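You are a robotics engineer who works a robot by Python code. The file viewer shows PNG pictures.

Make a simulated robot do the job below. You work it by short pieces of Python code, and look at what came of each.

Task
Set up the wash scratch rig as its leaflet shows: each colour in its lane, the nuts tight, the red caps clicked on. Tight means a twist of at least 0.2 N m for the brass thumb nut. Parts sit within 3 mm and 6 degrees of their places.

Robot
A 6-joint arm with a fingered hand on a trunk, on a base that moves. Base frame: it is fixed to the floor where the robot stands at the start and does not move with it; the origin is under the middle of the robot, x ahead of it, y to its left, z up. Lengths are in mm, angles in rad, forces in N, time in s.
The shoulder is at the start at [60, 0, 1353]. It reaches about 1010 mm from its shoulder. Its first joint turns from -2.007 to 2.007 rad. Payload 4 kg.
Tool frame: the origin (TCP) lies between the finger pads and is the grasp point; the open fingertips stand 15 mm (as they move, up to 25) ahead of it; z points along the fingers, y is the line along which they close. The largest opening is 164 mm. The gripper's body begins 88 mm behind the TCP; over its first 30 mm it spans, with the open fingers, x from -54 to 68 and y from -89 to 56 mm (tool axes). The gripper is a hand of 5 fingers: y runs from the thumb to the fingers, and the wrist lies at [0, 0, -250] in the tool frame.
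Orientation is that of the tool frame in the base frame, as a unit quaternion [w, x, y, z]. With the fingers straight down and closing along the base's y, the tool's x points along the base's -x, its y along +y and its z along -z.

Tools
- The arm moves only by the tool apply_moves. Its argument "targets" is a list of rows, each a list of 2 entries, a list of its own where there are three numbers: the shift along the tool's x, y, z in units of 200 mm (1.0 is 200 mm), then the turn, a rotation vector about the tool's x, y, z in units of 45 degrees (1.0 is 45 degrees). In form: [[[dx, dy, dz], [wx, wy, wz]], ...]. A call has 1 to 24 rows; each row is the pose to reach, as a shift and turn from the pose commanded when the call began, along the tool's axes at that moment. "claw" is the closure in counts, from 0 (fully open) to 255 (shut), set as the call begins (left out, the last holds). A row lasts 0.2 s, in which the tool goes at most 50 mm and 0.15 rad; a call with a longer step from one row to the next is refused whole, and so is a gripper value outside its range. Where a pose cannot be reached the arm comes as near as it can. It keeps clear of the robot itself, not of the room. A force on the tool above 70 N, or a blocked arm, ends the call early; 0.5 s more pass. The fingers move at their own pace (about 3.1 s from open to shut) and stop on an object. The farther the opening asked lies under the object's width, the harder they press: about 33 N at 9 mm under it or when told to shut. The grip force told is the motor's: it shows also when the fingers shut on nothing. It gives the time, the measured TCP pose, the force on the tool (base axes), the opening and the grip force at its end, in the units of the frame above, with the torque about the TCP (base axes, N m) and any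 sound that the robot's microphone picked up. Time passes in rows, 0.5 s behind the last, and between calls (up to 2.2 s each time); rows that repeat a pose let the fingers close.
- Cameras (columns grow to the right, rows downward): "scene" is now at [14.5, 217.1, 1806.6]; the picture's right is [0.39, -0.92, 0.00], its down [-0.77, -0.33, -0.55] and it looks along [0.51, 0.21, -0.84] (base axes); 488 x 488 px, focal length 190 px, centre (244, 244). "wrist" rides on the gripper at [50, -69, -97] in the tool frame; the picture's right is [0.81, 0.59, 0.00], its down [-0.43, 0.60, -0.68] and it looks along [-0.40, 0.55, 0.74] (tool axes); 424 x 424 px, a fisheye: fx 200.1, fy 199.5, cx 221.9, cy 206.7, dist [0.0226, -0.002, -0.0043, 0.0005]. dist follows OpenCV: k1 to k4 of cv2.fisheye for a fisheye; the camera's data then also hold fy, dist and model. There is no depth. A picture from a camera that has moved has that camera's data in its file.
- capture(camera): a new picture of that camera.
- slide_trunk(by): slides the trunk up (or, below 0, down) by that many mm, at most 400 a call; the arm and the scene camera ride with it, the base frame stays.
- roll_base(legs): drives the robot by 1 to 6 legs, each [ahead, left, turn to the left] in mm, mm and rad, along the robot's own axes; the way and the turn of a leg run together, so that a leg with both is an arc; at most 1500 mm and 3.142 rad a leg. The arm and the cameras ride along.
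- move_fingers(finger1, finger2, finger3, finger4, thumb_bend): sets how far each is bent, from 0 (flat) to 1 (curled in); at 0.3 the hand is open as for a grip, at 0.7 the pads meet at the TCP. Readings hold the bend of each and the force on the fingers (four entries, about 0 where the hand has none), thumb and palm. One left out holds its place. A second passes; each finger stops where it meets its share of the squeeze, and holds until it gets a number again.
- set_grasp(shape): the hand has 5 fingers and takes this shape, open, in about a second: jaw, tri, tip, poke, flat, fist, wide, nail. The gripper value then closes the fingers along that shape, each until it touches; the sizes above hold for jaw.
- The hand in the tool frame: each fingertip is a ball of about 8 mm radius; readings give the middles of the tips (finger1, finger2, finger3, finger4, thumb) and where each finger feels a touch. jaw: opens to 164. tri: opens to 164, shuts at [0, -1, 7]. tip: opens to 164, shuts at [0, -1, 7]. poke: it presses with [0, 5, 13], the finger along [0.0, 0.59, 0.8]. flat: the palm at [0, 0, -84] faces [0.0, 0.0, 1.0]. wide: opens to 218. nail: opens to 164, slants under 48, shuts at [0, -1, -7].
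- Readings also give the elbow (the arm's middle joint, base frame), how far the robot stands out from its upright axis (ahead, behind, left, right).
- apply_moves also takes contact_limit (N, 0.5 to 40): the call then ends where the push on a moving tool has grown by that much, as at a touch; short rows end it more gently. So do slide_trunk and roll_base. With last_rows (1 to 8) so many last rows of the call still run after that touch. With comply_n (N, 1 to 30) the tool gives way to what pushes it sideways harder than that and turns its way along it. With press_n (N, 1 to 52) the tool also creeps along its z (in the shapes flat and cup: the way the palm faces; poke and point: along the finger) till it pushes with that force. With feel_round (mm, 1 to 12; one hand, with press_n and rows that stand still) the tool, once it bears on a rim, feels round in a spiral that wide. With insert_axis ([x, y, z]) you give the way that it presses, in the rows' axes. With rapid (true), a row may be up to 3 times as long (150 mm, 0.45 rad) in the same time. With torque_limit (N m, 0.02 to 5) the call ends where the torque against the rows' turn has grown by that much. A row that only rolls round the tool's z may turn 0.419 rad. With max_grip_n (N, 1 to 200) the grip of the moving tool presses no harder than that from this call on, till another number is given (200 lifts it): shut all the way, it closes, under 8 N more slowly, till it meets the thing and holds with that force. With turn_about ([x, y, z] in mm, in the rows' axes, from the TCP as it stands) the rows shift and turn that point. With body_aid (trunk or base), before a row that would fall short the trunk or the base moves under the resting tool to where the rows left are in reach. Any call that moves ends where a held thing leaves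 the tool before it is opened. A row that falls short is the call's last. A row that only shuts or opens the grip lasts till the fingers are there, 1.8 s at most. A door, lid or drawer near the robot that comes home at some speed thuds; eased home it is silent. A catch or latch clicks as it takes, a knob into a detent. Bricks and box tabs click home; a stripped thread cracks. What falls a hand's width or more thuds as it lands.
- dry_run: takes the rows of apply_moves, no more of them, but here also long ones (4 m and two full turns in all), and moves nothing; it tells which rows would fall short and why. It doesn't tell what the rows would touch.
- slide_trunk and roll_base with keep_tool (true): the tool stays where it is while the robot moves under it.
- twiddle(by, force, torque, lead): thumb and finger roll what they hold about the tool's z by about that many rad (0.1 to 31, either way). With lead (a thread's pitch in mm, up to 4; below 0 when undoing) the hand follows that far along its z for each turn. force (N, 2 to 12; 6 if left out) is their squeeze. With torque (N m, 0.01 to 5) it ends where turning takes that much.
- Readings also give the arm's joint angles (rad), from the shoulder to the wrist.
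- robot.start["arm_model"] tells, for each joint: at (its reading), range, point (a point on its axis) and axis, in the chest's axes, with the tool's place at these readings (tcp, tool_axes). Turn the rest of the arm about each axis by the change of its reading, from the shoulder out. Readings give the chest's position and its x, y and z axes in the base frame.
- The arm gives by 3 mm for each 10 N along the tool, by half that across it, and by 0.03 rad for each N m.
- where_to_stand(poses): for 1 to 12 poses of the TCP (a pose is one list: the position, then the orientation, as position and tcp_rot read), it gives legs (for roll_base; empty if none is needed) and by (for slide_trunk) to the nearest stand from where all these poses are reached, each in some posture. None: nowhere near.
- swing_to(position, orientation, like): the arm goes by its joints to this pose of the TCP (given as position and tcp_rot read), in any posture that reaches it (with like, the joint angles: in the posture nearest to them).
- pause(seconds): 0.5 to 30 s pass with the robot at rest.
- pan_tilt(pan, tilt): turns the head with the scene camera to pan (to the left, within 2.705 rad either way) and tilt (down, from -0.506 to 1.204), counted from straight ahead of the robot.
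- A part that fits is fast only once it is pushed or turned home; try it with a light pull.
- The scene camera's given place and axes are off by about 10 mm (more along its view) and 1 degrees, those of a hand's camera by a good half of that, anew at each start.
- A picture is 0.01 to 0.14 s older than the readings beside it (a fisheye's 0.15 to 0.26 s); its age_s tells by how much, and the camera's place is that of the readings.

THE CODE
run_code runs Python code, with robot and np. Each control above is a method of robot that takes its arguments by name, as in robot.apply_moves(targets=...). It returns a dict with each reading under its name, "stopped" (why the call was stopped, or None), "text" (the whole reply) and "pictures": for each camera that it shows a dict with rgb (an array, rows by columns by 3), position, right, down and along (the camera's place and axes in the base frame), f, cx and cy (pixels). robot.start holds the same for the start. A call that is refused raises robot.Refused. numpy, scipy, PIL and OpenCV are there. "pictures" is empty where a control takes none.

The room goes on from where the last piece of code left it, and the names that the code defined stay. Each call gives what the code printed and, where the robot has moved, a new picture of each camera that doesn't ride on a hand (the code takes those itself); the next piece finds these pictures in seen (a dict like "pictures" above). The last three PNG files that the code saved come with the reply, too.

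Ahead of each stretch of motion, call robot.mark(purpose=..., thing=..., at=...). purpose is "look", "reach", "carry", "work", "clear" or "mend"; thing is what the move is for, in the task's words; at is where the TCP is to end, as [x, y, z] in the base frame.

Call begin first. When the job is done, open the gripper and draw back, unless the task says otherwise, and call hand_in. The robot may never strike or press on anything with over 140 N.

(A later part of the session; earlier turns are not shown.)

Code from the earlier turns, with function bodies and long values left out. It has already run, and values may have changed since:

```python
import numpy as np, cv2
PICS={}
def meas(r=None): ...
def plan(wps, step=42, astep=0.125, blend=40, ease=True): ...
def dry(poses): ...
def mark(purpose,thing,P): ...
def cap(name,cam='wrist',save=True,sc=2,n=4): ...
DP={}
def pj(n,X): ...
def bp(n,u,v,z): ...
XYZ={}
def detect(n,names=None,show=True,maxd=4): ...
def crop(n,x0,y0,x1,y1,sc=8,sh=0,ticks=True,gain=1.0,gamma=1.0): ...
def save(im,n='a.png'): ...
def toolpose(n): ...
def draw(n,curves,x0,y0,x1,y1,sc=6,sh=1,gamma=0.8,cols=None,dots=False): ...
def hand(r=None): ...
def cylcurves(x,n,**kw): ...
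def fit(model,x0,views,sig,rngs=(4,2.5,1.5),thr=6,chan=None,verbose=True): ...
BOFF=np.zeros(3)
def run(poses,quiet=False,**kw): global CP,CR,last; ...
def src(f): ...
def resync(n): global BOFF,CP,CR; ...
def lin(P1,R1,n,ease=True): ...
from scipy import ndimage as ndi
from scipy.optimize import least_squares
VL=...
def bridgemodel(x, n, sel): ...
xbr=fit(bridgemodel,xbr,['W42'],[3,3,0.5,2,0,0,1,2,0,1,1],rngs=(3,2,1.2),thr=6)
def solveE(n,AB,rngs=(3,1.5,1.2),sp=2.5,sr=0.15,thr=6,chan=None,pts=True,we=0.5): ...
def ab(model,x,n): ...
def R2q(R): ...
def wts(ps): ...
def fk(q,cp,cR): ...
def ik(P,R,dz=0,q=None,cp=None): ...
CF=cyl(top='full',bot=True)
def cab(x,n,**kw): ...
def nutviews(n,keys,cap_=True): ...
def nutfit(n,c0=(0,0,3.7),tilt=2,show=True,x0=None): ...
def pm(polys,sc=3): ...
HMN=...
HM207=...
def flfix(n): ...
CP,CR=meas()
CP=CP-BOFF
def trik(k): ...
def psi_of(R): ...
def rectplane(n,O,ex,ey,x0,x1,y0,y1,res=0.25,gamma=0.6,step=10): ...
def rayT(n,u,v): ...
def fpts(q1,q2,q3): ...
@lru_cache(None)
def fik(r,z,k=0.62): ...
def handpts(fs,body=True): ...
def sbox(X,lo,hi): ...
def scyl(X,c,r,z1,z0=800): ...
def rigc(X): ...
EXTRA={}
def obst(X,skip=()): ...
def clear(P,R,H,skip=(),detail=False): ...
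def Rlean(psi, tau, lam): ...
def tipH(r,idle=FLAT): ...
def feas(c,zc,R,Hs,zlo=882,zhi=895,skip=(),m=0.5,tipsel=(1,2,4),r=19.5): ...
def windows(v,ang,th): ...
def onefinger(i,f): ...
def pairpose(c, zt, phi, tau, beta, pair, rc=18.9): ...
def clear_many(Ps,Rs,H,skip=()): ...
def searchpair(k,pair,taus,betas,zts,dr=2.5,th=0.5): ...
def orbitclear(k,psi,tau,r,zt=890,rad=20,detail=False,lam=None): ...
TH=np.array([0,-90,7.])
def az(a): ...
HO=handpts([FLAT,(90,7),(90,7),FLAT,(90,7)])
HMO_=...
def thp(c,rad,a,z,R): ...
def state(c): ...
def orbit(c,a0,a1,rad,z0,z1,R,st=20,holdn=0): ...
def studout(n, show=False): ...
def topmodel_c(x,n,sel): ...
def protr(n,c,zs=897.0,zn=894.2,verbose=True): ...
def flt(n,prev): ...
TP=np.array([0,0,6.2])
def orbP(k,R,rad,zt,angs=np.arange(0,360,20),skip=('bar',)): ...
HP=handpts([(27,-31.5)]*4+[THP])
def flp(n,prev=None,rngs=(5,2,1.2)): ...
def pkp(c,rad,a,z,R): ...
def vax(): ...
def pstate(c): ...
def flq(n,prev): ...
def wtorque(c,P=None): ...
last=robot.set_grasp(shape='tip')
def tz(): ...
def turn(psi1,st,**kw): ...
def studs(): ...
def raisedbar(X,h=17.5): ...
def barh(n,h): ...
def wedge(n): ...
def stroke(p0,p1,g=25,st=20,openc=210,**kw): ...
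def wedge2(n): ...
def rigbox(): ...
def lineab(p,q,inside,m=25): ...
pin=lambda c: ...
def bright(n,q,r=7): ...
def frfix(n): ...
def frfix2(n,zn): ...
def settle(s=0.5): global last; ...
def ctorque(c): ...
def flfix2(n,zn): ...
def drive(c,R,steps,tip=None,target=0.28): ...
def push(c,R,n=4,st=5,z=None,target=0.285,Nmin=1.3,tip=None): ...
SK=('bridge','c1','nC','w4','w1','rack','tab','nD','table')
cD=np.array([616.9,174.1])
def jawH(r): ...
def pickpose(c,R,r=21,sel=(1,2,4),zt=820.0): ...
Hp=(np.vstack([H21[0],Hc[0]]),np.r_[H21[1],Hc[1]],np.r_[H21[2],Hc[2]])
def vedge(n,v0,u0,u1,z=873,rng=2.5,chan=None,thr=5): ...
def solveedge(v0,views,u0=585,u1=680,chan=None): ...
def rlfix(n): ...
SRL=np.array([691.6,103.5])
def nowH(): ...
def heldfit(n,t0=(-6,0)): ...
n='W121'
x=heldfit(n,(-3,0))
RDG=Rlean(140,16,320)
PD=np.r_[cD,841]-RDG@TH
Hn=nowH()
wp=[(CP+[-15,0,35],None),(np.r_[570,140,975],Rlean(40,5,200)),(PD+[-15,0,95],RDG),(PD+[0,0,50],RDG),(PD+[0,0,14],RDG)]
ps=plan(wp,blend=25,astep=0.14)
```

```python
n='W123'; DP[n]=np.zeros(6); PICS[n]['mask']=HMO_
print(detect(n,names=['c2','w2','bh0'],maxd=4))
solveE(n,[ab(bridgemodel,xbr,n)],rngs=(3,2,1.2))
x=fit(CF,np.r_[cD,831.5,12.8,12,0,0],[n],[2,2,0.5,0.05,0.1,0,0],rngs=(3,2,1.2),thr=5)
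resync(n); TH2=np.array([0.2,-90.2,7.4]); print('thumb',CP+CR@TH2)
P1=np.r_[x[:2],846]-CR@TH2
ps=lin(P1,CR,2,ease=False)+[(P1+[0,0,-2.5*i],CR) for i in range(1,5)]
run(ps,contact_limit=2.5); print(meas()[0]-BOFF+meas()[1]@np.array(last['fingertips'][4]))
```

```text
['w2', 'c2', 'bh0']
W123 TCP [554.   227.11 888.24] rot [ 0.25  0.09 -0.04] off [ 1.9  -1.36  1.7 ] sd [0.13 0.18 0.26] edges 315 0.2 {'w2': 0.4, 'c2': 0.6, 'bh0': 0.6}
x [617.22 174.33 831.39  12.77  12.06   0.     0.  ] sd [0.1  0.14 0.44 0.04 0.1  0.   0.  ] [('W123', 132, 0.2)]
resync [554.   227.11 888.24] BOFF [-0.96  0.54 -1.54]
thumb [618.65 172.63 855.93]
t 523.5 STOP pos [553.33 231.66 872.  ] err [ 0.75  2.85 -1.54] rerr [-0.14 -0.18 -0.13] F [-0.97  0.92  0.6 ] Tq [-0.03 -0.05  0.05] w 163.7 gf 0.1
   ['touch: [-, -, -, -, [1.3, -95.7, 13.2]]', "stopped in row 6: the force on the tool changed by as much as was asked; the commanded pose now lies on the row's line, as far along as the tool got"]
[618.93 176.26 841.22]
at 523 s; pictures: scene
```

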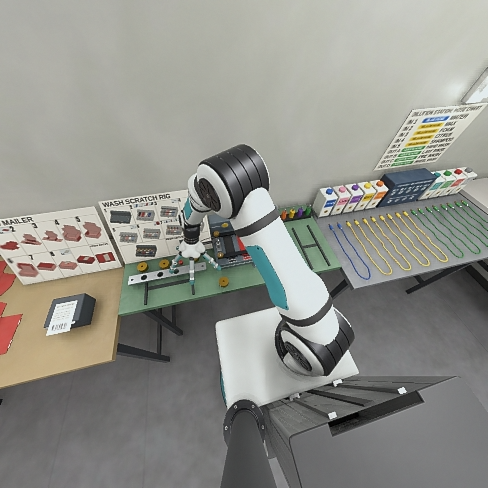

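```python
mark('work','brass thumb nut (slide it out of its nook)',np.r_[492,160,841]-CR@TH2)
P0=CP.copy(); T0_=meas()[0]-BOFF+meas()[1]@np.array(last['fingertips'][4])
d=np.array([590-T0_[0],155-T0_[1],0])
fr=[0,0,0.05,0.15,0.3,0.48,0.66,0.84,1.0]
run([(P0+d*f,CR) for f in fr],press_n=2.5,insert_axis=vax()); hand()
cap('W124',save=False); n='W124'; DP[n]=DP['W123'].copy(); PICS[n]['mask']=HMO_
solveE(n,[ab(bridgemodel,xbr,n)],rngs=(3,2,1.2))
P,R=toolpose(n); T=P+R@np.array(last['fingertips'][4]); print('thumb',T)
x=fit(CF,np.r_[T[:2],831.5,12.8,12,0,0],[n],[4,4,0.5,0.05,0.1,0,0],rngs=(6,3,1.2),thr=5)
save(draw(n,cylcurves(x,n,top='full',bot=True),50,0,300,180,sc=5,gamma=0.7,dots=True),'a.png')
```

```text
t 525.8  pos [521.65 209.98 869.  ] err [-2.    2.44 -1.54] rerr [ 0.08 -0.14 -0.15] F [-0.63 -0.09 -0.2 ] Tq [ 0.02 -0.04  0.  ] w 163.6 gf 0.1
tips [[113.7, -37.7, -10.8], [52.8, 73.0, 5.6], [-52.5, 73.1, 6.7], [-113.4, -37.1, -11.2], [0.3, -90.4, 7.7]] bend [0.0, 0.3, 0.3, 0.0, 0.3] ff [0.1, 0.1, 0.0, 0.0, 0.0, 0.0]
W124 TCP [523.6  208.46 873.3 ] rot [-0.05 -0.16 -0.15] off [-0.04  0.91  2.76] sd [0.1  0.3  0.27] edges 317 0.18 {}
thumb [588.22 153.64 840.88]
x [596.02 160.99 831.55  12.8   12.     0.     0.  ] sd [0.42 0.28 0.5  0.05 0.1  0.   0.  ] [('W124', 17, 0.07)]
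at 526 s; pictures: scene, a.png
```

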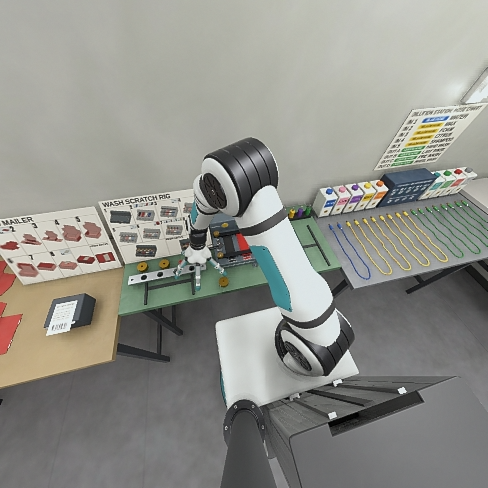

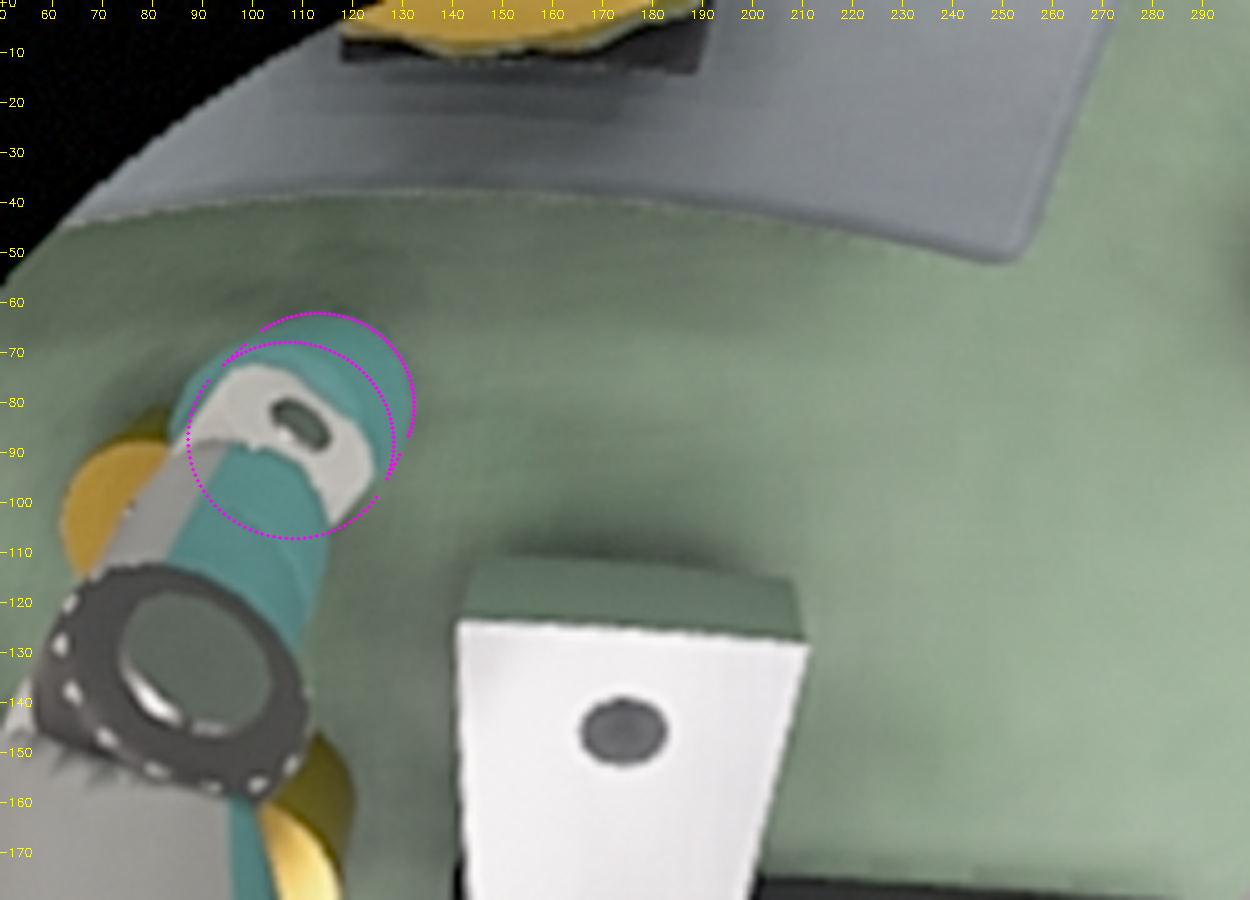

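```python
PICS[n]['mask']=None
pp=[(62.3,103),(66,93),(75,88),(65,112)]
Q=np.array([bp(n,*p,831.5) for p in pp]); s=least_squares(lambda c:np.hypot(*(Q[:,:2]-c).T)-12.7,[612,172]); print(s.x,s.fun,bp(n,78,102,831.5))
cD=s.x.copy(); resync(n)
path=np.array([cD+24*az(38),cD+20*az(35),[620,160],[610,153],[560,152],[515,155]])
out=[]
for psi in range(135,170,3):
    for tau in (14,17,20,23):
      for dl in (-20,-10,0,10,20):
        R=Rlean(psi,tau,psi+180+dl)
        cl=min(clear(np.r_[c,830.5]-R@TH,R,HO,skip=('nD','table')) for c in path)
        out.append((round(float(cl),1),psi,tau,dl))
print(sorted(out,reverse=True)[:15])
```

```text
[615.3  171.88] [ 0.14  0.12 -0.18 -0.2 ] [616.3  169.17 831.5 ]
resync [523.6  208.46 873.3 ] BOFF [-1.96  1.52 -4.3 ]
[(1.0, 138, 20, -20), (0.2, 138, 23, -20), (0.2, 138, 17, -20), (-0.8, 138, 14, -20), (-0.9, 141, 14, -20), (-1.4, 150, 20, 10), (-1.4, 147, 20, 10), (-1.4, 144, 20, 10), (-1.5, 144, 23, 10), (-1.8, 141, 14, -10), (-2.1, 153, 20, 10), (-2.1, 147, 23, 10), (-2.3, 138, 23, -10), (-2.4, 141, 17, -20), (-2.4, 141, 14, 0)]
at 526 s; pictures: none, as the robot has not moved
```

```python
for o in [(140,16,0),(138,20,-20),(147,20,10)]:
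    R=Rlean(o[0],o[1],o[0]+180+o[2]); print(o,[clear(np.r_[c,830.5]-R@TH,R,HO,skip=('nD','table'),detail=6) for c in path])
out=[]
for psi in range(-150,195,10):
    for tau,lams in [(0,[0]),(15,range(0,360,30)),(30,range(0,360,30)),(42,range(0,360,30))]:
      for lam in lams:
        R=Rlean(psi,tau,lam)
        cl=min(clear(np.r_[c,830.5]-R@TP,R,HP,skip=('nD','table')) for c in path)
        tb=((HP[0]@R.T+np.r_[0,0,830.5]-R@TP)[:,2]-HP[1]-820).min()
        out.append((round(float(cl),1),round(float(tb),1),psi,tau,lam))
print(sorted([o for o in out if o[1]>0],reverse=True)[:15])
```

```text
(140, 16, 0) [{'deck': (-1.5, 'f1D'), 'leaf': (-2.0, 'f4D')}, {'deck': (-1.5, 'f1D'), 'leaf': (0.2, 'f4D')}, {}, {}, {}, {}]
(138, 20, -20) [{'deck': (2.8, 'f1D'), 'leaf': (1.0, 'f4D')}, {'deck': (1.9, 'f1D'), 'leaf': (3.3, 'f4D')}, {}, {}, {'w4': (3.9, 'f1D')}, {}]
(147, 20, 10) [{'deck': (-1.4, 'f1D')}, {'deck': (-1.4, 'f1D')}, {'deck': (2.5, 'f1D'), 'post': (0.8, 'cam')}, {'post': (5.3, 'cam')}, {}, {'bridge': (4.6, 'f4D')}]
[(-2.3, 2.2, 70, 15, 150), (-3.4, 2.2, 80, 15, 150), (-4.2, 2.2, 90, 15, 150), (-5.8, 2.2, 60, 15, 150), (-5.8, 2.2, -50, 30, 150), (-6.1, 2.2, 90, 15, 180), (-6.2, 2.2, 160, 15, 120), (-6.2, 2.2, 80, 15, 120), (-6.8, 2.2, 160, 15, 150), (-6.8, 2.2, 80, 15, 180), (-6.9, 2.2, 20, 15, 150), (-7.2, 2.2, 150, 15, 120), (-7.2, 2.2, -130, 15, 150), (-7.4, 2.2, 100, 15, 150), (-7.4, 2.2, 10, 15, 120)]
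at 526 s; pictures: none, as the robot has not moved
```

```python
cD=np.array([615.6,171.2])
path=np.array([cD+23.5*az(42),cD+19*az(40),[620,174],[616,163],[606,154],[585,152],[560,152],[535,153],[515,156]])
out=[]
for psi in range(128,160,2):
    for tau in (8,11,14,17,20):
      for dl in (-40,-30,-20,-10,0,10,20,30):
        R=Rlean(psi,tau,psi+180+dl)
        X=np.c_[path,np.full(len(path),832)]-R@TH
        D=obst(X[:,None,:]+HO[0]@R.T,skip=('nD','table')); cl=min((v-HO[1]).min() for v in D.values())
        out.append((round(float(cl),1),psi,tau,dl))
print(sorted(out,reverse=True)[:15])
o=sorted(out,reverse=True)[0][1:]; R=Rlean(o[0],o[1],o[0]+180+o[2]); print([clear(np.r_[c,832]-R@TH,R,HO,skip=('nD',),detail=7) for c in path])
```

```text
[(3.3, 140, 11, -20), (2.7, 138, 20, -20), (2.2, 140, 14, -20), (1.9, 140, 8, -20), (1.9, 138, 17, -20), (1.5, 140, 11, -10), (1.3, 140, 14, -10), (0.9, 142, 8, -30), (0.9, 140, 8, -30), (0.9, 138, 14, -20), (0.8, 140, 8, -10), (0.6, 140, 17, -20), (0.5, 142, 8, -20), (0.2, 142, 11, -30), (0.2, 142, 8, -10)]
[{'deck': (3.3, 'f1D'), 'leaf': (3.4, 'f4D'), 'table': (4.2, 'thD')}, {'deck': (3.6, 'f1D'), 'leaf': (6.0, 'f4D'), 'table': (4.2, 'thD')}, {'table': (4.2, 'thD')}, {'table': (4.2, 'thD')}, {'table': (4.2, 'thD')}, {'table': (4.2, 'thD'), 'w4': (4.4, 'f1D')}, {'table': (4.2, 'thD'), 'w4': (4.4, 'f1D')}, {'table': (4.2, 'thD')}, {'table': (4.2, 'thD')}]
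at 526 s; pictures: none, as the robot has not moved
```

```python
settle(); cap('W125',save=False); n='W125'; DP[n]=DP['W123'].copy(); PICS[n]['mask']=HMO_
solveE(n,[ab(bridgemodel,xbr,n)],rngs=(3,2,1.2)); resync(n)
RDG=Rlean(140,12,300)
tp=lambda c,z: np.r_[c,z]-RDG@TH2
S0=cD+23.5*az(42)
wp=[(CP+[3,2,10],None),(tp(S0,853),RDG),(tp(S0,843),RDG)]
ps=plan(wp,blend=8,step=22); print([round(clear(P,R,HO)) for P,R in ps])
mark('mend','brass thumb nut (push it out of its nook)',tp(S0,832))
run(ps); settle()
cap('W126',save=False); n='W126'; DP[n]=DP['W125'].copy(); PICS[n]['mask']=HMO_
def dfit(n,c0):
    PICS[n]['mask']=HMO_
    solveE(n,[ab(bridgemodel,xbr,n)],rngs=(3,2,1.2))
    P,R=toolpose(n); T=P+R@np.array(last['fingertips'][4])
    x=fit(CF,np.r_[c0,831.4,12.8,12,0,0],[n],[4,4,0.3,0.05,0.1,0,0],rngs=(5,3,1.2),thr=5)
    d=T[:2]-x[:2]; print('thumb',T,'nut',x[:2],'r %.1f az %.0f'%(np.linalg.norm(d),np.degrees(np.arctan2(d[1],d[0]))),clear(P,R,HO,skip=('nD',),detail=7))
    save(draw(n,cylcurves(x,n,top='full',bot=True),50,0,300,180,sc=5,gamma=0.7,dots=True),'a.png'); return x[:2],T
c,T=dfit(n,cD)
```

```text
W125 TCP [522.84 208.58 873.06] rot [-0.03  0.02  0.01] off [-0.76  0.12 -0.23] sd [0.1  0.3  0.27] edges 314 0.17 {}
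resync [522.84 208.58 873.06] BOFF [-0.95  1.61 -3.96]
[18, 13, 12, 9, 3, 3]
t 527.9  pos [566.04 243.89 863.7 ] err [ 0.25  1.77 -4.18] rerr [-0.05  0.3   0.08] F [ 0.04 -0.14 -0.3 ] Tq [-0.02  0.05  0.  ] w 163.6 gf 0.1
W126 TCP [566.65 242.72 865.67] rot [-0.18  0.29  0.11] off [ 0.86  0.6  -2.21] sd [0.1  0.13 0.2 ] edges 272 0.16 {}
x [615.12 172.84 831.44  12.8   12.04   0.     0.  ] sd [0.07 0.07 0.26 0.04 0.1  0.   0.  ] [('W126', 164, 0.22)]
thumb [633.96 187.43 840.29] nut [615.12 172.84] r 23.8 az 38 {'deck': (2.5, 'f1D'), 'leaf': (6.8, 'f4D')}
at 528 s; pictures: scene, a.png
```

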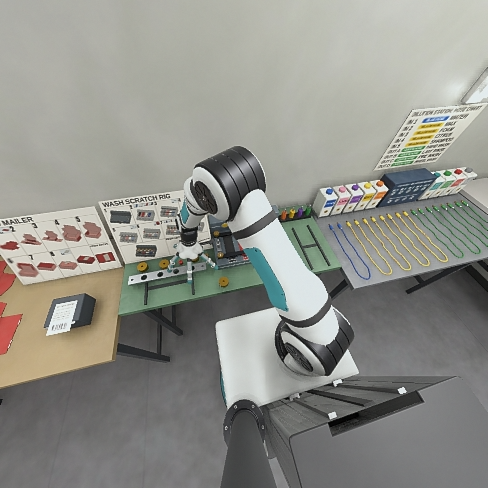

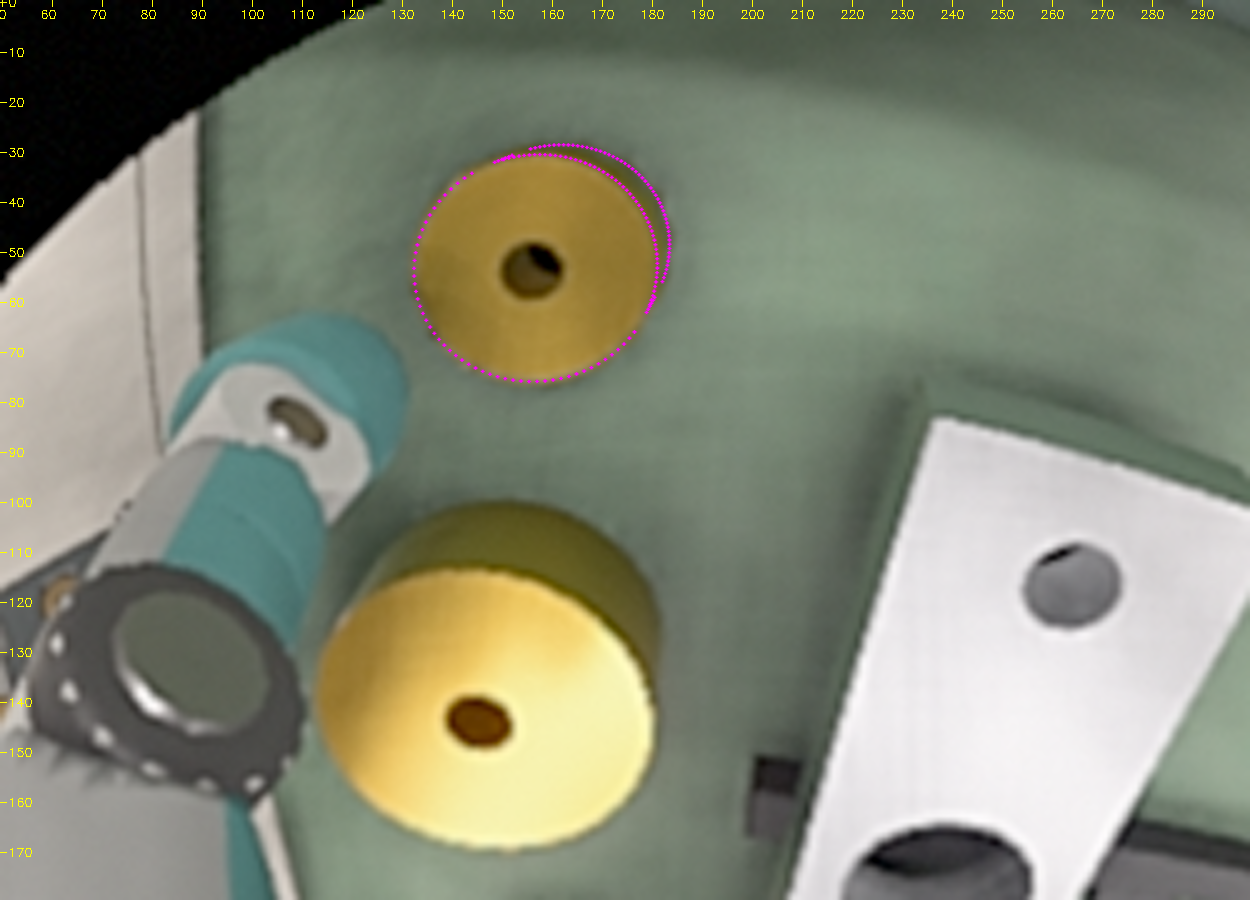

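```python
def simpush(c,p,pts,k=0.42,rc=20.5):
    c=np.array(c,float);p=np.array(p,float)
    for q in pts:
        m=int(np.linalg.norm(q-p)/0.25)+1; du=(q-p)/m
        for i in range(m):
            p=p+du; d=c-p; L=np.linalg.norm(d)
            if L<rc:
                nn=d/L; t=np.array([-nn[1],nn[0]]); un=rc-L; c=c+nn*un+t*np.clip(k*(du@t),-0.9*un,0.9*un)
    d=p-c; return c,np.degrees(np.arctan2(d[1],d[0]))
for a in (218,222,226,230): print(a,simpush(c,T[:2],[T[:2]+34*az(a)]))
resync(n)
Q=T[:2]+34*az(223)
ps=[(tp(T[:2]+1.5*az(223),836),RDG),(tp(T[:2]+2.5*az(223),832),RDG)]+[(tp(T[:2]+s*az(223),831.5),RDG) for s in (5,10,16,22,28,32,34)]
print([round(clear(P,R,HO,skip=('nD',)),1) for P,R in ps])
run(ps,contact_limit=6); settle()
cap('W127',save=False); n='W127'; DP[n]=DP['W126'].copy()
c,T=dfit(n,simpush(c,T[:2],[Q])[0])
```

```text
218 (array([590.87, 154.07]), np.float64(37.33876405522984))
222 (array([590.98, 154.36]), np.float64(30.23660424853268))
226 (array([591.52, 154.85]), np.float64(23.3422580602204))
230 (array([592.48, 155.46]), np.float64(16.801378611472288))
resync [566.65 242.72 865.67] BOFF [-0.8   1.05 -1.77]
[np.float64(2.9), np.float64(3.0), np.float64(3.5), np.float64(4.1), np.float64(4.1), np.float64(4.1), np.float64(4.1), np.float64(4.1), np.float64(4.1)]
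t 530.6  pos [539.66 218.6  856.  ] err [-2.16 -0.83 -0.38] rerr [ 0.17 -0.26  0.18] F [-0.24 -0.21  0.2 ] Tq [-0.01 -0.03  0.02] w 163.6 gf 0.1
W127 TCP [539.84 217.44 858.33] rot [ 0.12 -0.29  0.1 ] off [-1.98 -2.    1.95] sd [0.08 0.29 0.22] edges 314 0.16 {}
x [593.13 152.21 831.35  12.79  11.98   0.     0.  ] sd [0.11 0.11 0.29 0.05 0.1  0.   0.  ] [('W127', 74, 0.45)]
thumb [607.39 162.27 833.34] nut [593.13 152.21] r 17.4 az 35 {'table': (6.3, 'thD')}
at 531 s; pictures: scene, a.png
```

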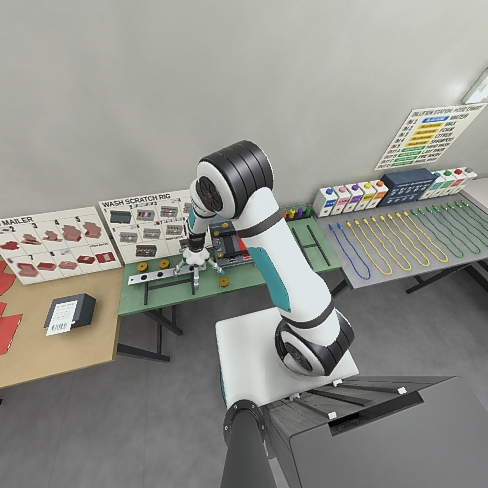

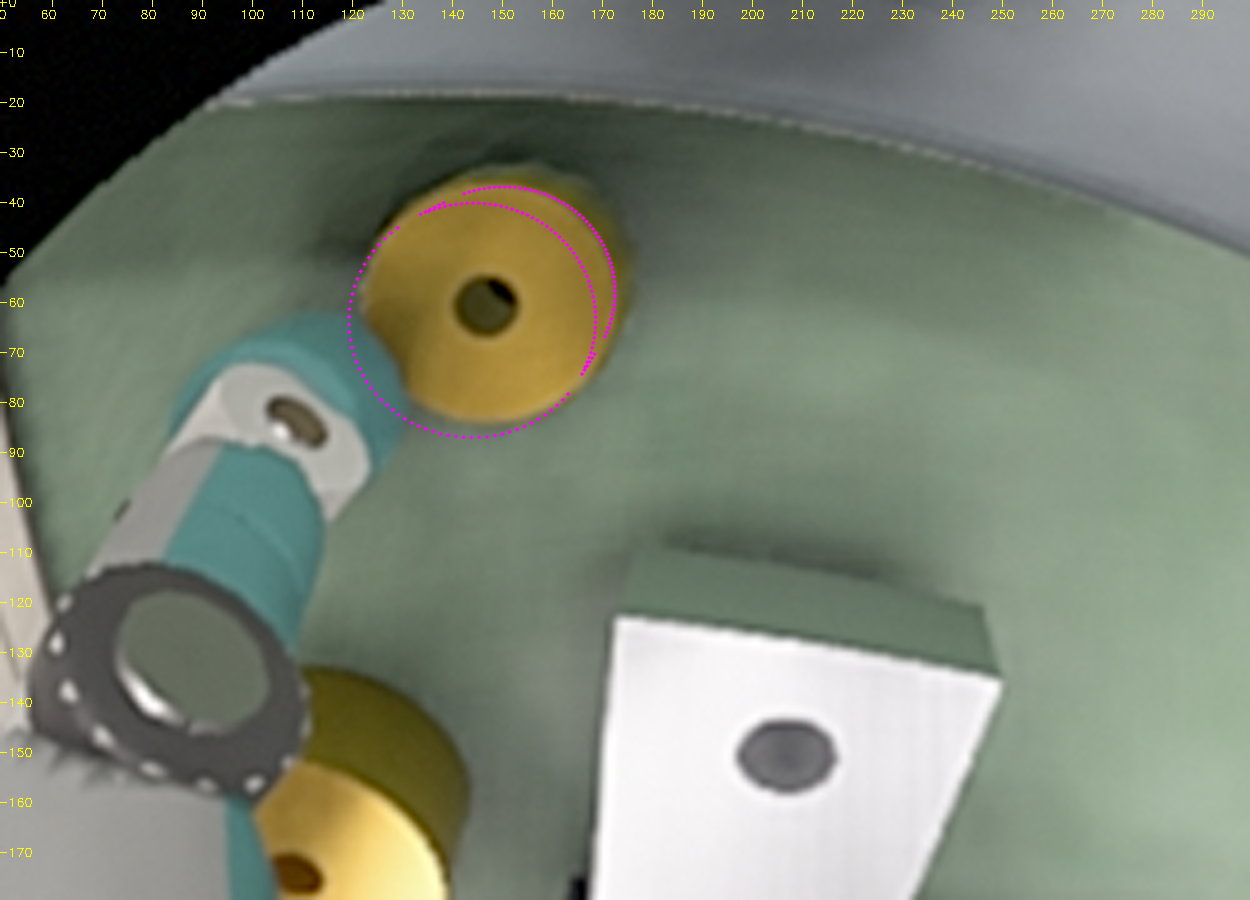

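```python
def findnut(n,c0,rad=14):
    g=np.arange(-rad-13,rad+13.01,0.5); U,Vv=np.meshgrid(g,g,indexing='ij')
    X=np.c_[c0[0]+U.ravel(),c0[1]+Vv.ravel(),np.full(U.size,831.4)]; uv=pj(n,X)
    im=np.stack([ndi.map_coordinates(PICS[n]['f32'][...,k],[uv[:,1],uv[:,0]],order=1) for k in range(3)],-1).reshape(*U.shape,3)
    br=((im[...,0]-im[...,2])>35).astype(float)*(im[...,0]>im[...,1]*1.08); lum=im[...,0]*br
    k=np.arange(-13,13.01,0.5); rr=np.hypot(*np.meshgrid(k,k)); ring=((rr>4)&(rr<11)).astype(float); core=(rr<2.6).astype(float)
    sc=ndi.correlate(lum,ring/ring.sum())-ndi.correlate(im[...,0],core/core.sum())
    i,j=np.unravel_index(sc.argmax(),sc.shape); return np.array([c0[0]+g[i],c0[1]+g[j]])
def dfit(n,c0):
    PICS[n]['mask']=HMO_
    solveE(n,[ab(bridgemodel,xbr,n)],rngs=(3,2,1.2))
    P,R=toolpose(n); T=P+R@np.array(last['fingertips'][4]); c1=findnut(n,c0)
    x=fit(CF,np.r_[c1,831.4,12.8,12,0,0],[n],[1,1,0.3,0.05,0.1,0,0],rngs=(1.5,1.2),thr=5,verbose=False)
    d=T[:2]-x[:2]; print('thumb',T,'nut',c1,x[:2],'r %.1f az %.0f'%(np.linalg.norm(d),np.degrees(np.arctan2(d[1],d[0]))),clear(P,R,HO,skip=('nD',),detail=7))
    save(draw(n,cylcurves(x,n,top='full',bot=True),50,0,300,180,sc=5,gamma=0.7,dots=True),'a.png'); return x[:2],T
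c,T=dfit(n,c); resync(n)
a0=np.degrees(np.arctan2(*(T[:2]-c)[::-1]))
S=c+22*az(-3)
ps=[(tp(c+22*az(a0*0.7),832),RDG),(tp(c+22.5*az(a0*0.3),831.5),RDG),(tp(S,831),RDG)]+[(tp(S+s*az(178),831),RDG) for s in (3,9,17,25,33,39,42)]
print([round(clear(P,R,HO,skip=('nD',)),1) for P,R in ps])
run(ps); settle()
cap('W128',save=False); n='W128'; DP[n]=DP['W127'].copy()
c,T=dfit(n,c+[-40,1])
```

```text
W127 TCP [539.84 217.45 858.32] rot [ 0.12 -0.29  0.1 ] off [-1.98 -1.99  1.95] sd [0.08 0.29 0.22] edges 314 0.17 {}
thumb [607.39 162.28 833.33] nut [591.13 150.21] [591.46 149.99] r 20.1 az 38 {'table': (6.3, 'thD')}
resync [539.84 217.45 858.32] BOFF [ 0.1   1.22 -2.32]
[np.float64(4.6), np.float64(4.1), np.float64(3.6), np.float64(3.6), np.float64(3.6), np.float64(3.6), np.float64(3.6), np.float64(3.6), np.float64(3.6), np.float64(3.6)]
t 533.6  pos [505.14 209.19 852.5 ] err [ 0.95  3.69 -3.38] rerr [ 0.14 -0.21 -0.39] F [ 0.88 -0.29  0.4 ] Tq [-0.04 -0.01 -0.02] w 163.6 gf 0.1
W128 TCP [504.19 207.31 854.81] rot [ 0.09 -0.31 -0.42] off [ 0.01  1.81 -1.07] sd [0.09 0.3  0.29] edges 313 0.19 {}
thumb [571.38 151.86 831.86] nut [550.96 154.49] [550.98 154.43] r 20.6 az -7 {'table': (2.9, 'thD'), 'w4': (2.5, 'f1D')}
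at 534 s; pictures: scene, a.png
```

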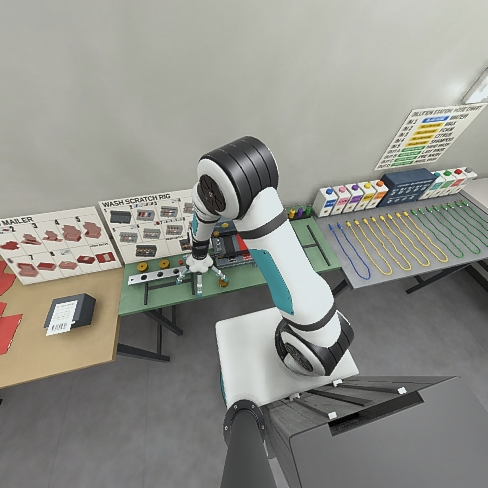

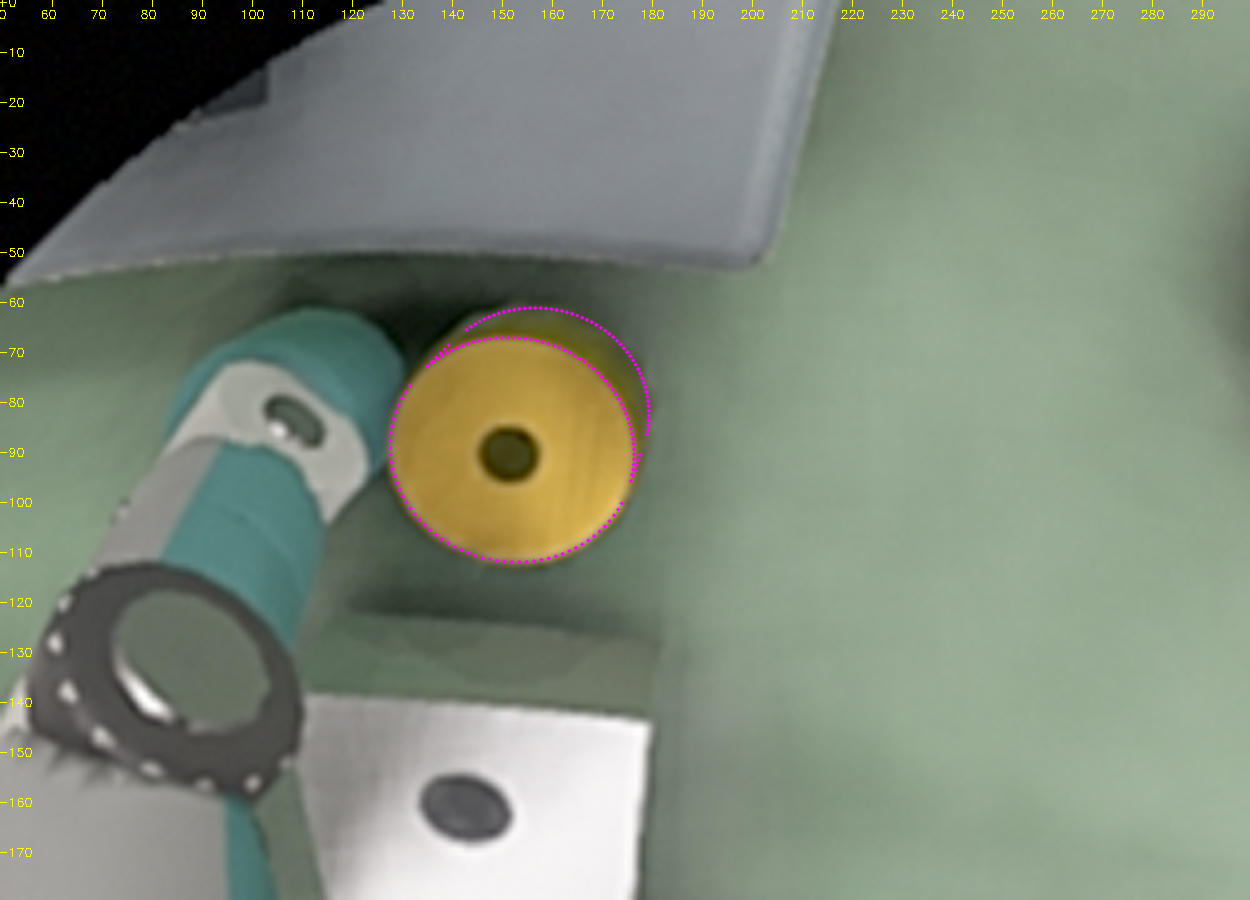

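```python
resync(n); S=T[:2].copy()
print(simpush(c,S,[S+58*az(173)]))
ps=[(tp(S+s*az(172.5),832.2),RDG) for s in (4,11,20,30,40,49,55,58)]
print([round(clear(P,R,HO,skip=('nD',)),1) for P,R in ps])
run(ps); settle()
cap('W129',save=False); n='W129'; DP[n]=DP['W128'].copy()
c,T=dfit(n,c+58*az(173))
```

```text
resync [504.19 207.31 854.81] BOFF [ 0.52  2.14 -2.31]
(array([493.51, 161.75]), np.float64(-7.904655504281356))
[np.float64(4.8), np.float64(4.8), np.float64(4.8), np.float64(4.8), np.float64(4.8), np.float64(4.8), np.float64(4.8), np.float64(4.8)]
t 535.9  pos [447.24 215.84 856.6 ] err [ 0.63  1.21 -0.48] rerr [0.06 0.32 0.08] F [-0.41 -0.11 -0.6 ] Tq [-0.    0.01  0.01] w 163.6 gf 0.0
W129 TCP [448.08 214.83 858.41] rot [0.13 0.29 0.1 ] off [1.47 0.2  1.34] sd [0.55 0.33 0.63] edges 70 0.07 {}
thumb [515.53 160.   834.73] nut [494.91 160.5 ] [494.76 160.51] r 20.8 az -1 {'table': (5.7, 'thD')}
at 536 s; pictures: scene, a.png
```

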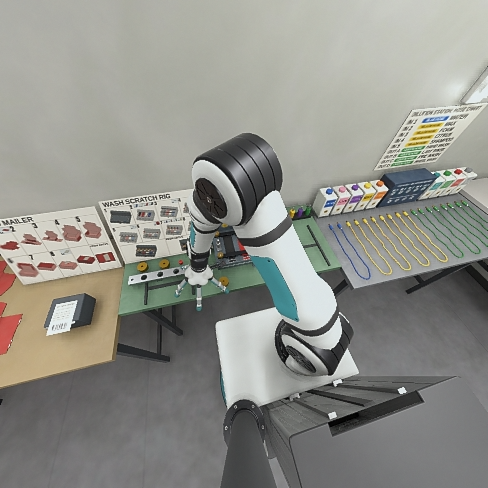

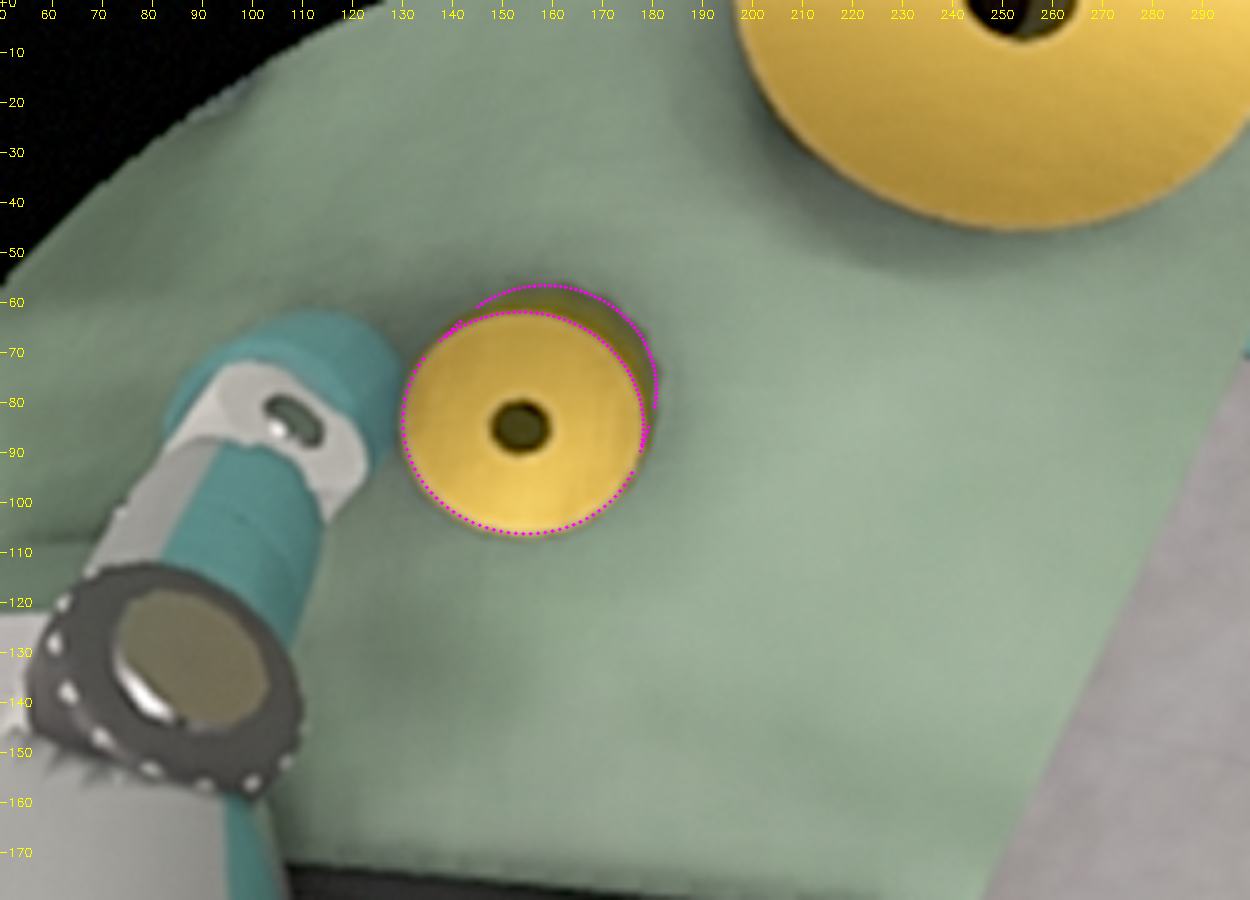

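```python
cD=c.copy(); EXTRA['nD']=lambda X: scyl(X,cD,12.7,831.5)
EXTRA['rack2']=lambda X: np.minimum(sbox(X,[455,238,800],[590,249,829]),sbox(X,[513,243,800],[527,445,826]))
Hg=handpts([(90,5),(18.7,6.2),(18.7,6.2),(92,4.5),(18.7,6.2)]); Hr=handpts([(90,5),(20.5,6.2),(20.5,6.2),(100,0),(20.5,6.2)])
Hb=(np.vstack([Hg[0],Hr[0]]),np.r_[Hg[1],Hr[1]],np.r_[Hg[2],Hr[2]])
for zc in (900,896):
  out=[]
  for psi in list(range(66,92,2)):
    for tau in (4,6,8,10,12):
        for lam in range(120,285,15):
            R=Rlean(psi,tau,lam); P=np.r_[VL['RR'],zc]-R@np.array([0,0,6.2])
            out.append((round(float(clear(P,R,Hb,skip=SK+('studRR',))),1),psi,tau,lam))
  for tau in (4,6,8,10,12):
    for o in sorted([o for o in out if o[2]==tau],reverse=True)[:2]:
        R=Rlean(*o[1:]); P=np.r_[VL['RR'],zc]-R@np.array([0,0,6.2])
        print(zc,o,clear(P,R,Hb,skip=SK+('studRR',),detail=5))
for psi in range(96,124,4):
    R=Rlean(psi,6.5,psi+130); P,dh=pickpose(cD,R,r=19); print(psi,round(dh,1),clear(P,R,Hp,skip=('nD',),detail=9))
```

```text
900 (2.5, 86, 4, 195) {'house': (2.5, 'f3M')}
900 (2.4, 86, 4, 180) {'house': (2.4, 'f3M')}
900 (3.8, 86, 6, 195) {'house': (3.8, 'f3M')}
900 (3.6, 86, 6, 210) {'house': (3.6, 'f3M')}
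900 (5.0, 86, 8, 210) {}
900 (5.0, 86, 8, 195) {}
900 (6.1, 86, 10, 210) {}
900 (5.4, 86, 10, 225) {}
900 (6.5, 84, 12, 195) {}
900 (6.3, 86, 12, 225) {}
896 (1.7, 88, 4, 240) {'house': (1.7, 'f3M')}
896 (1.4, 88, 4, 225) {'house': (1.4, 'f4M')}
896 (2.8, 86, 6, 195) {'house': (2.8, 'f3M')}
896 (2.7, 88, 6, 240) {'house': (2.7, 'f3M')}
896 (4.3, 86, 8, 195) {'house': (4.3, 'f3M')}
896 (4.1, 86, 8, 210) {'house': (4.1, 'f3M')}
896 (5.3, 86, 10, 210) {}
896 (5.3, 86, 10, 195) {}
896 (5.2, 86, 12, 195) {}
896 (5.2, 84, 12, 195) {}
96 3.5 {'deck': (-0.5, 'f4D'), 'table': (1.0, 'thD'), 'w4': (7.5, 'thM')}
100 3.5 {'deck': (7.5, 'f4D'), 'table': (1.0, 'thD')}
104 3.5 {'table': (1.0, 'thD')}
108 3.5 {'table': (1.0, 'thD')}
112 3.5 {'table': (1.0, 'thD')}
116 3.5 {'deck': (6.6, 'thP'), 'table': (1.0, 'thD')}
120 3.5 {'deck': (3.2, 'thM'), 'table': (1.0, 'thD')}
at 536 s; pictures: none, as the robot has not moved
```

```python
resync(n)
RC=Rlean(108,6,224); PC,dh=pickpose(cD,RC,r=19)
mark('reach','brass thumb nut',PC)
wp=[(CP+[2,0,45],None),(PC+[-8,10,75],RC),(PC+[0,0,50],RC),(PC+[0,0,19],RC)]
ps=plan(wp,blend=15,step=16,astep=0.06)
print(len(ps),[(round(clear(P,R,HO,skip=('table',))),round(clear(P,R,tipH(55),skip=('table',))),round(clear(P,R,tipH(23),skip=('table',)))) for P,R in ps])
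```

```text
resync [448.08 214.83 858.41] BOFF [-0.52  1.17 -1.81]
18 [(3, 10, 22), (15, 22, 35), (24, 37, 51), (25, 45, 59), (21, 48, 60), (18, 47, 59), (17, 44, 59), (19, 42, 59), (21, 39, 59), (23, 38, 56), (25, 37, 55), (27, 37, 53), (28, 36, 50), (19, 27, 39), (5, 15, 26), (1, 10, 18), (1, 9, 14), (1, 9, 11)]
at 536 s; pictures: none, as the robot has not moved
```

```python
run(ps[:2],quiet=True); run(ps[2:],claw=207); settle(); hand()
cap('W130',sc=3); n='W130'; DP[n]=np.zeros(6); PICS[n]['mask']=HM207
solveE(n,[ab(bridgemodel,xbr,n),cab(np.r_[XYZ['w4'][:2],839,22.5,19.5],n,top='full',bot=True)],rngs=(4,2,1.2))
c1=findnut(n,cD,rad=8)
x=fit(CF,np.r_[c1,831.3,12.8,12,0,0],[n],[2,2,0.7,0.05,0.1,0,0],rngs=(3,2,1.2),thr=5)
save(draw(n,cylcurves(x,n,top='full',bot=True),170,130,270,225,sc=10,gamma=0.7,dots=True),'a.png')
```

```text
t 540.8  pos [494.11 161.56 852.  ] err [-0.18  1.5  -3.04] rerr [-0.26  0.07  0.21] F [ 0.6   0.81 -0.1 ] Tq [ 0.01 -0.02 -0.02] w 28.4 gf 0.1
tips [[113.1, -37.1, -10.8], [13.9, 19.1, 5.6], [-14.2, 18.9, 4.9], [-111.2, -35.6, -8.9], [-0.1, -22.5, 6.5]] bend [0.0, 0.63, 0.63, 0.0, 0.62] ff [0.0, 0.0, 0.0, 0.1, 0.0, 0.0]
W130 TCP [494.22 162.19 854.27] rot [-0.31  0.45  0.36] off [-0.07  2.13 -0.77] sd [0.05 0.03 0.09] edges 427 0.13 {}
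x [495.92 161.04 832.03  12.81  12.1    0.     0.  ] sd [0.14 0.38 0.49 0.05 0.09 0.   0.  ] [('W130', 113, 0.21)]
at 541 s; pictures: scene, W130.png, a.png
```

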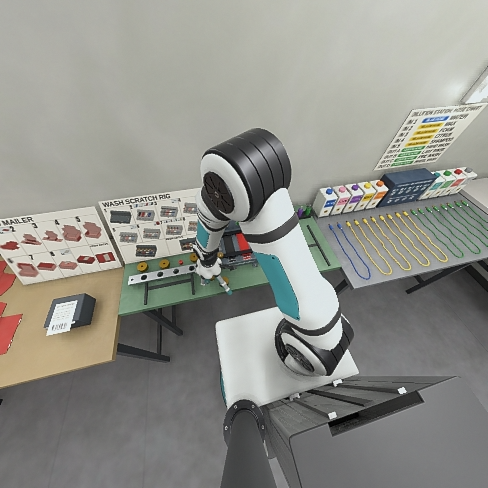

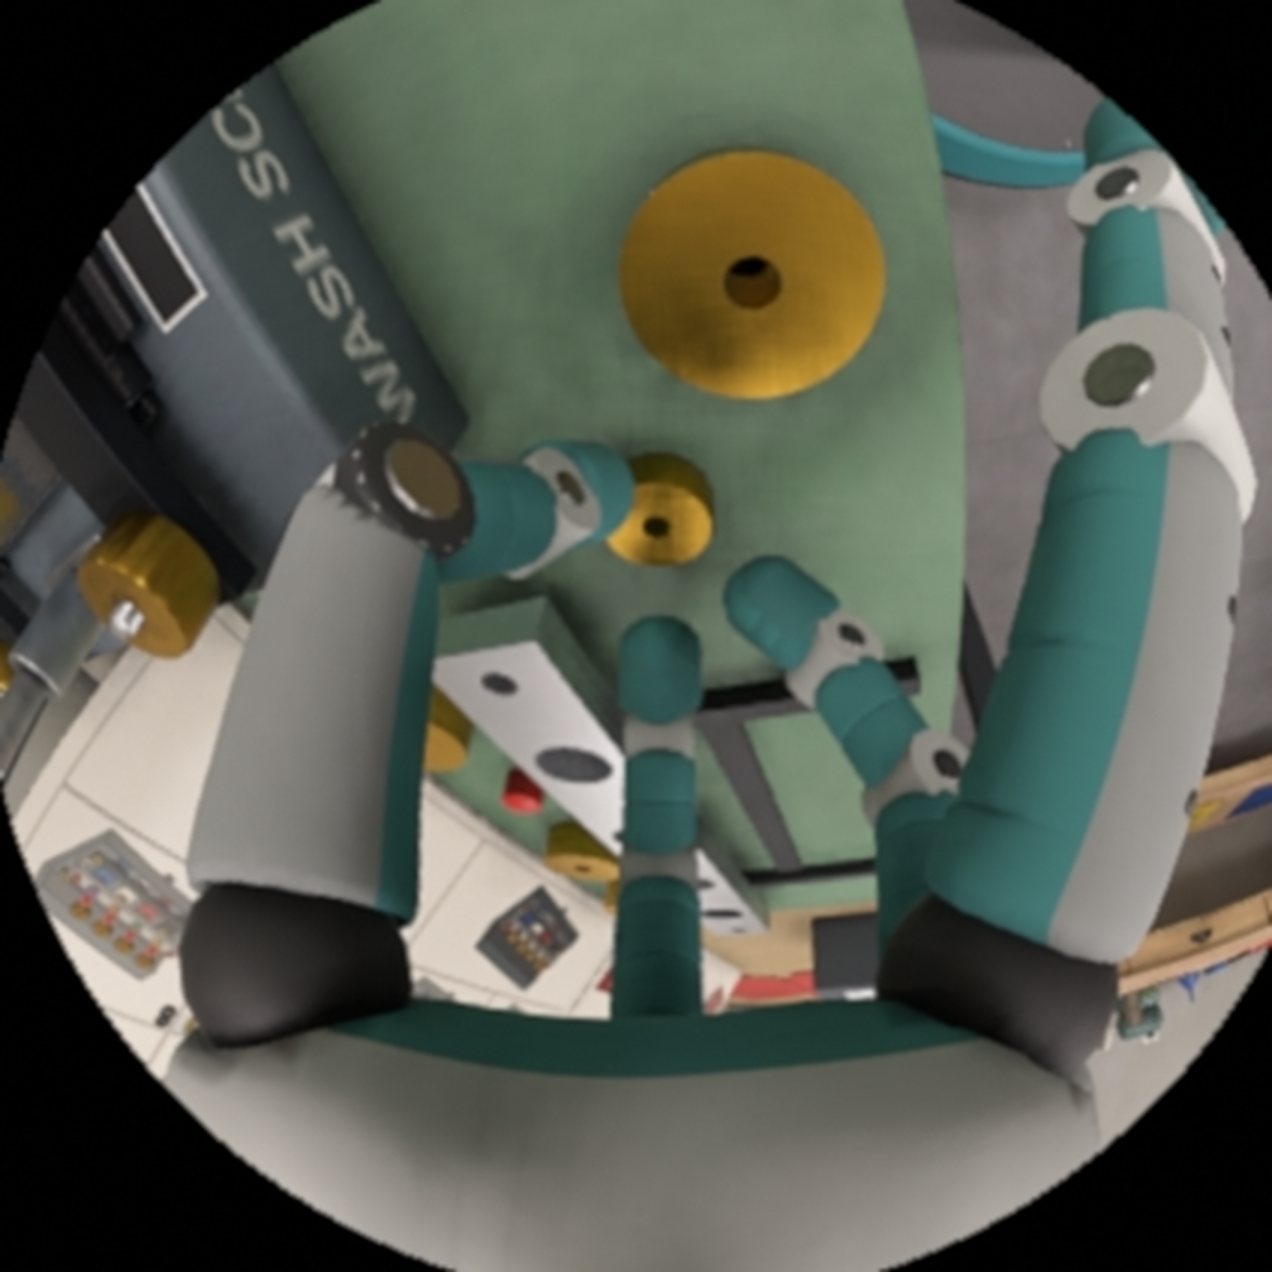

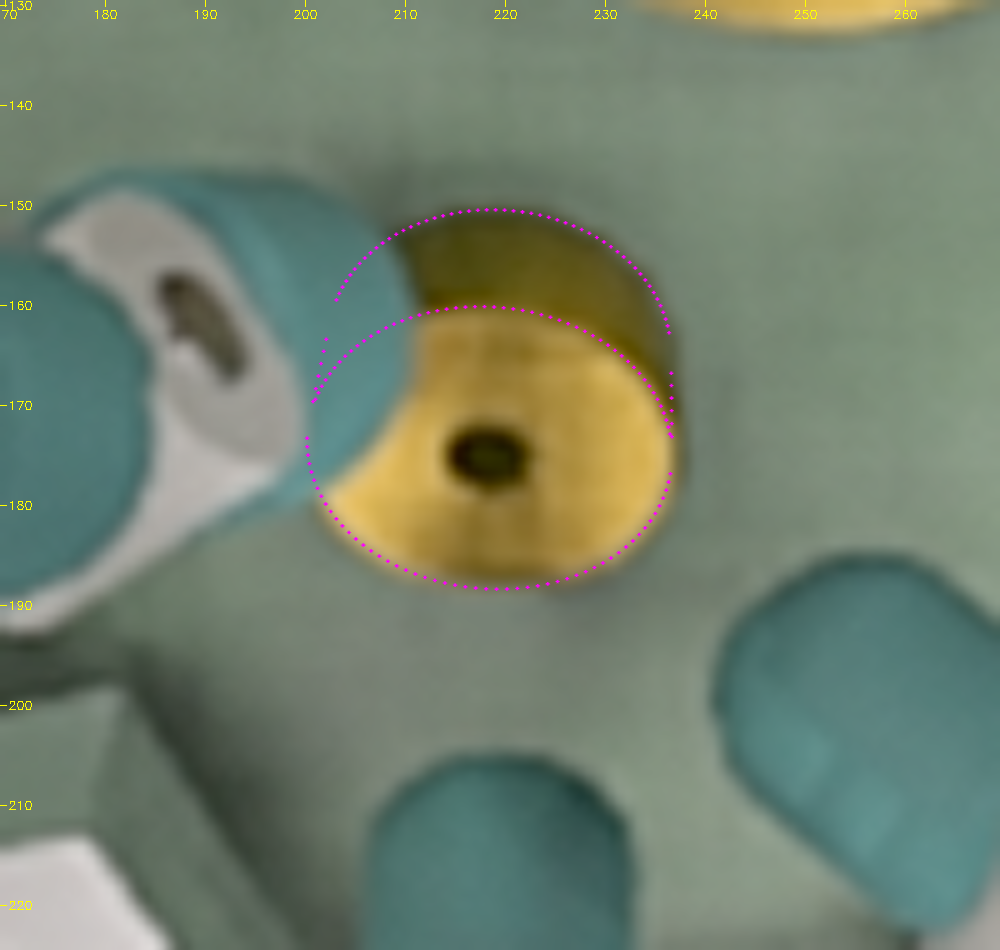

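```python
resync(n); PC,dh=pickpose(x[:2],RC,r=19,zt=x[2]-12); print(PC)
ps=[(np.r_[PC[:2],CP[2]-3],RC)]+[(np.r_[PC[:2],CP[2]-3-3.4*i],RC) for i in range(1,7)]
r=run(ps,contact_limit=4)
cap('W131',save=False); n='W131'; DP[n]=DP['W130'].copy(); PICS[n]['mask']=HMN
x=nutfit(n,c0=(0,0,5),tilt=0); hand()
```

```text
resync [494.22 162.19 854.27] BOFF [-0.46 -0.43 -2.47]
[495.45 160.59 836.06]
t 543.1 STOP pos [495.7  159.34 837.3 ] err [ 0.25 -1.25 -2.47] rerr [ 0.04 -0.51 -0.57] F [ 0.22 -0.02  1.8 ] Tq [-0.06  0.04  0.01] w 30.6 gf 0.1
   ['touch: [-, -, -, -, [5.1, -23.5, 15.2]]', "stopped in row 7: the force on the tool changed by as much as was asked; the commanded pose now lies on the row's line, as far along as the tool got"]
x [495.86 159.7  835.02  12.68  12.11   0.     0.  ] sd [0.18 0.4  0.44 0.05 0.09 0.   0.  ] [('W131', 125, 0.18)]
  nut top in hand [ 0.33 -0.06  4.21] hole [495.86 159.63 835.02] bottom [495.86 159.7  823.02]
tips [[113.1, -37.1, -10.8], [14.2, 18.5, 6.0], [-14.2, 18.9, 4.9], [-111.2, -35.6, -8.9], [-0.1, -22.5, 6.5]] bend [0.0, 0.62, 0.63, 0.0, 0.63] ff [0.0, 0.0, 0.1, 0.0, 2.0, 0.0]
at 543 s; pictures: scene, a.png
```

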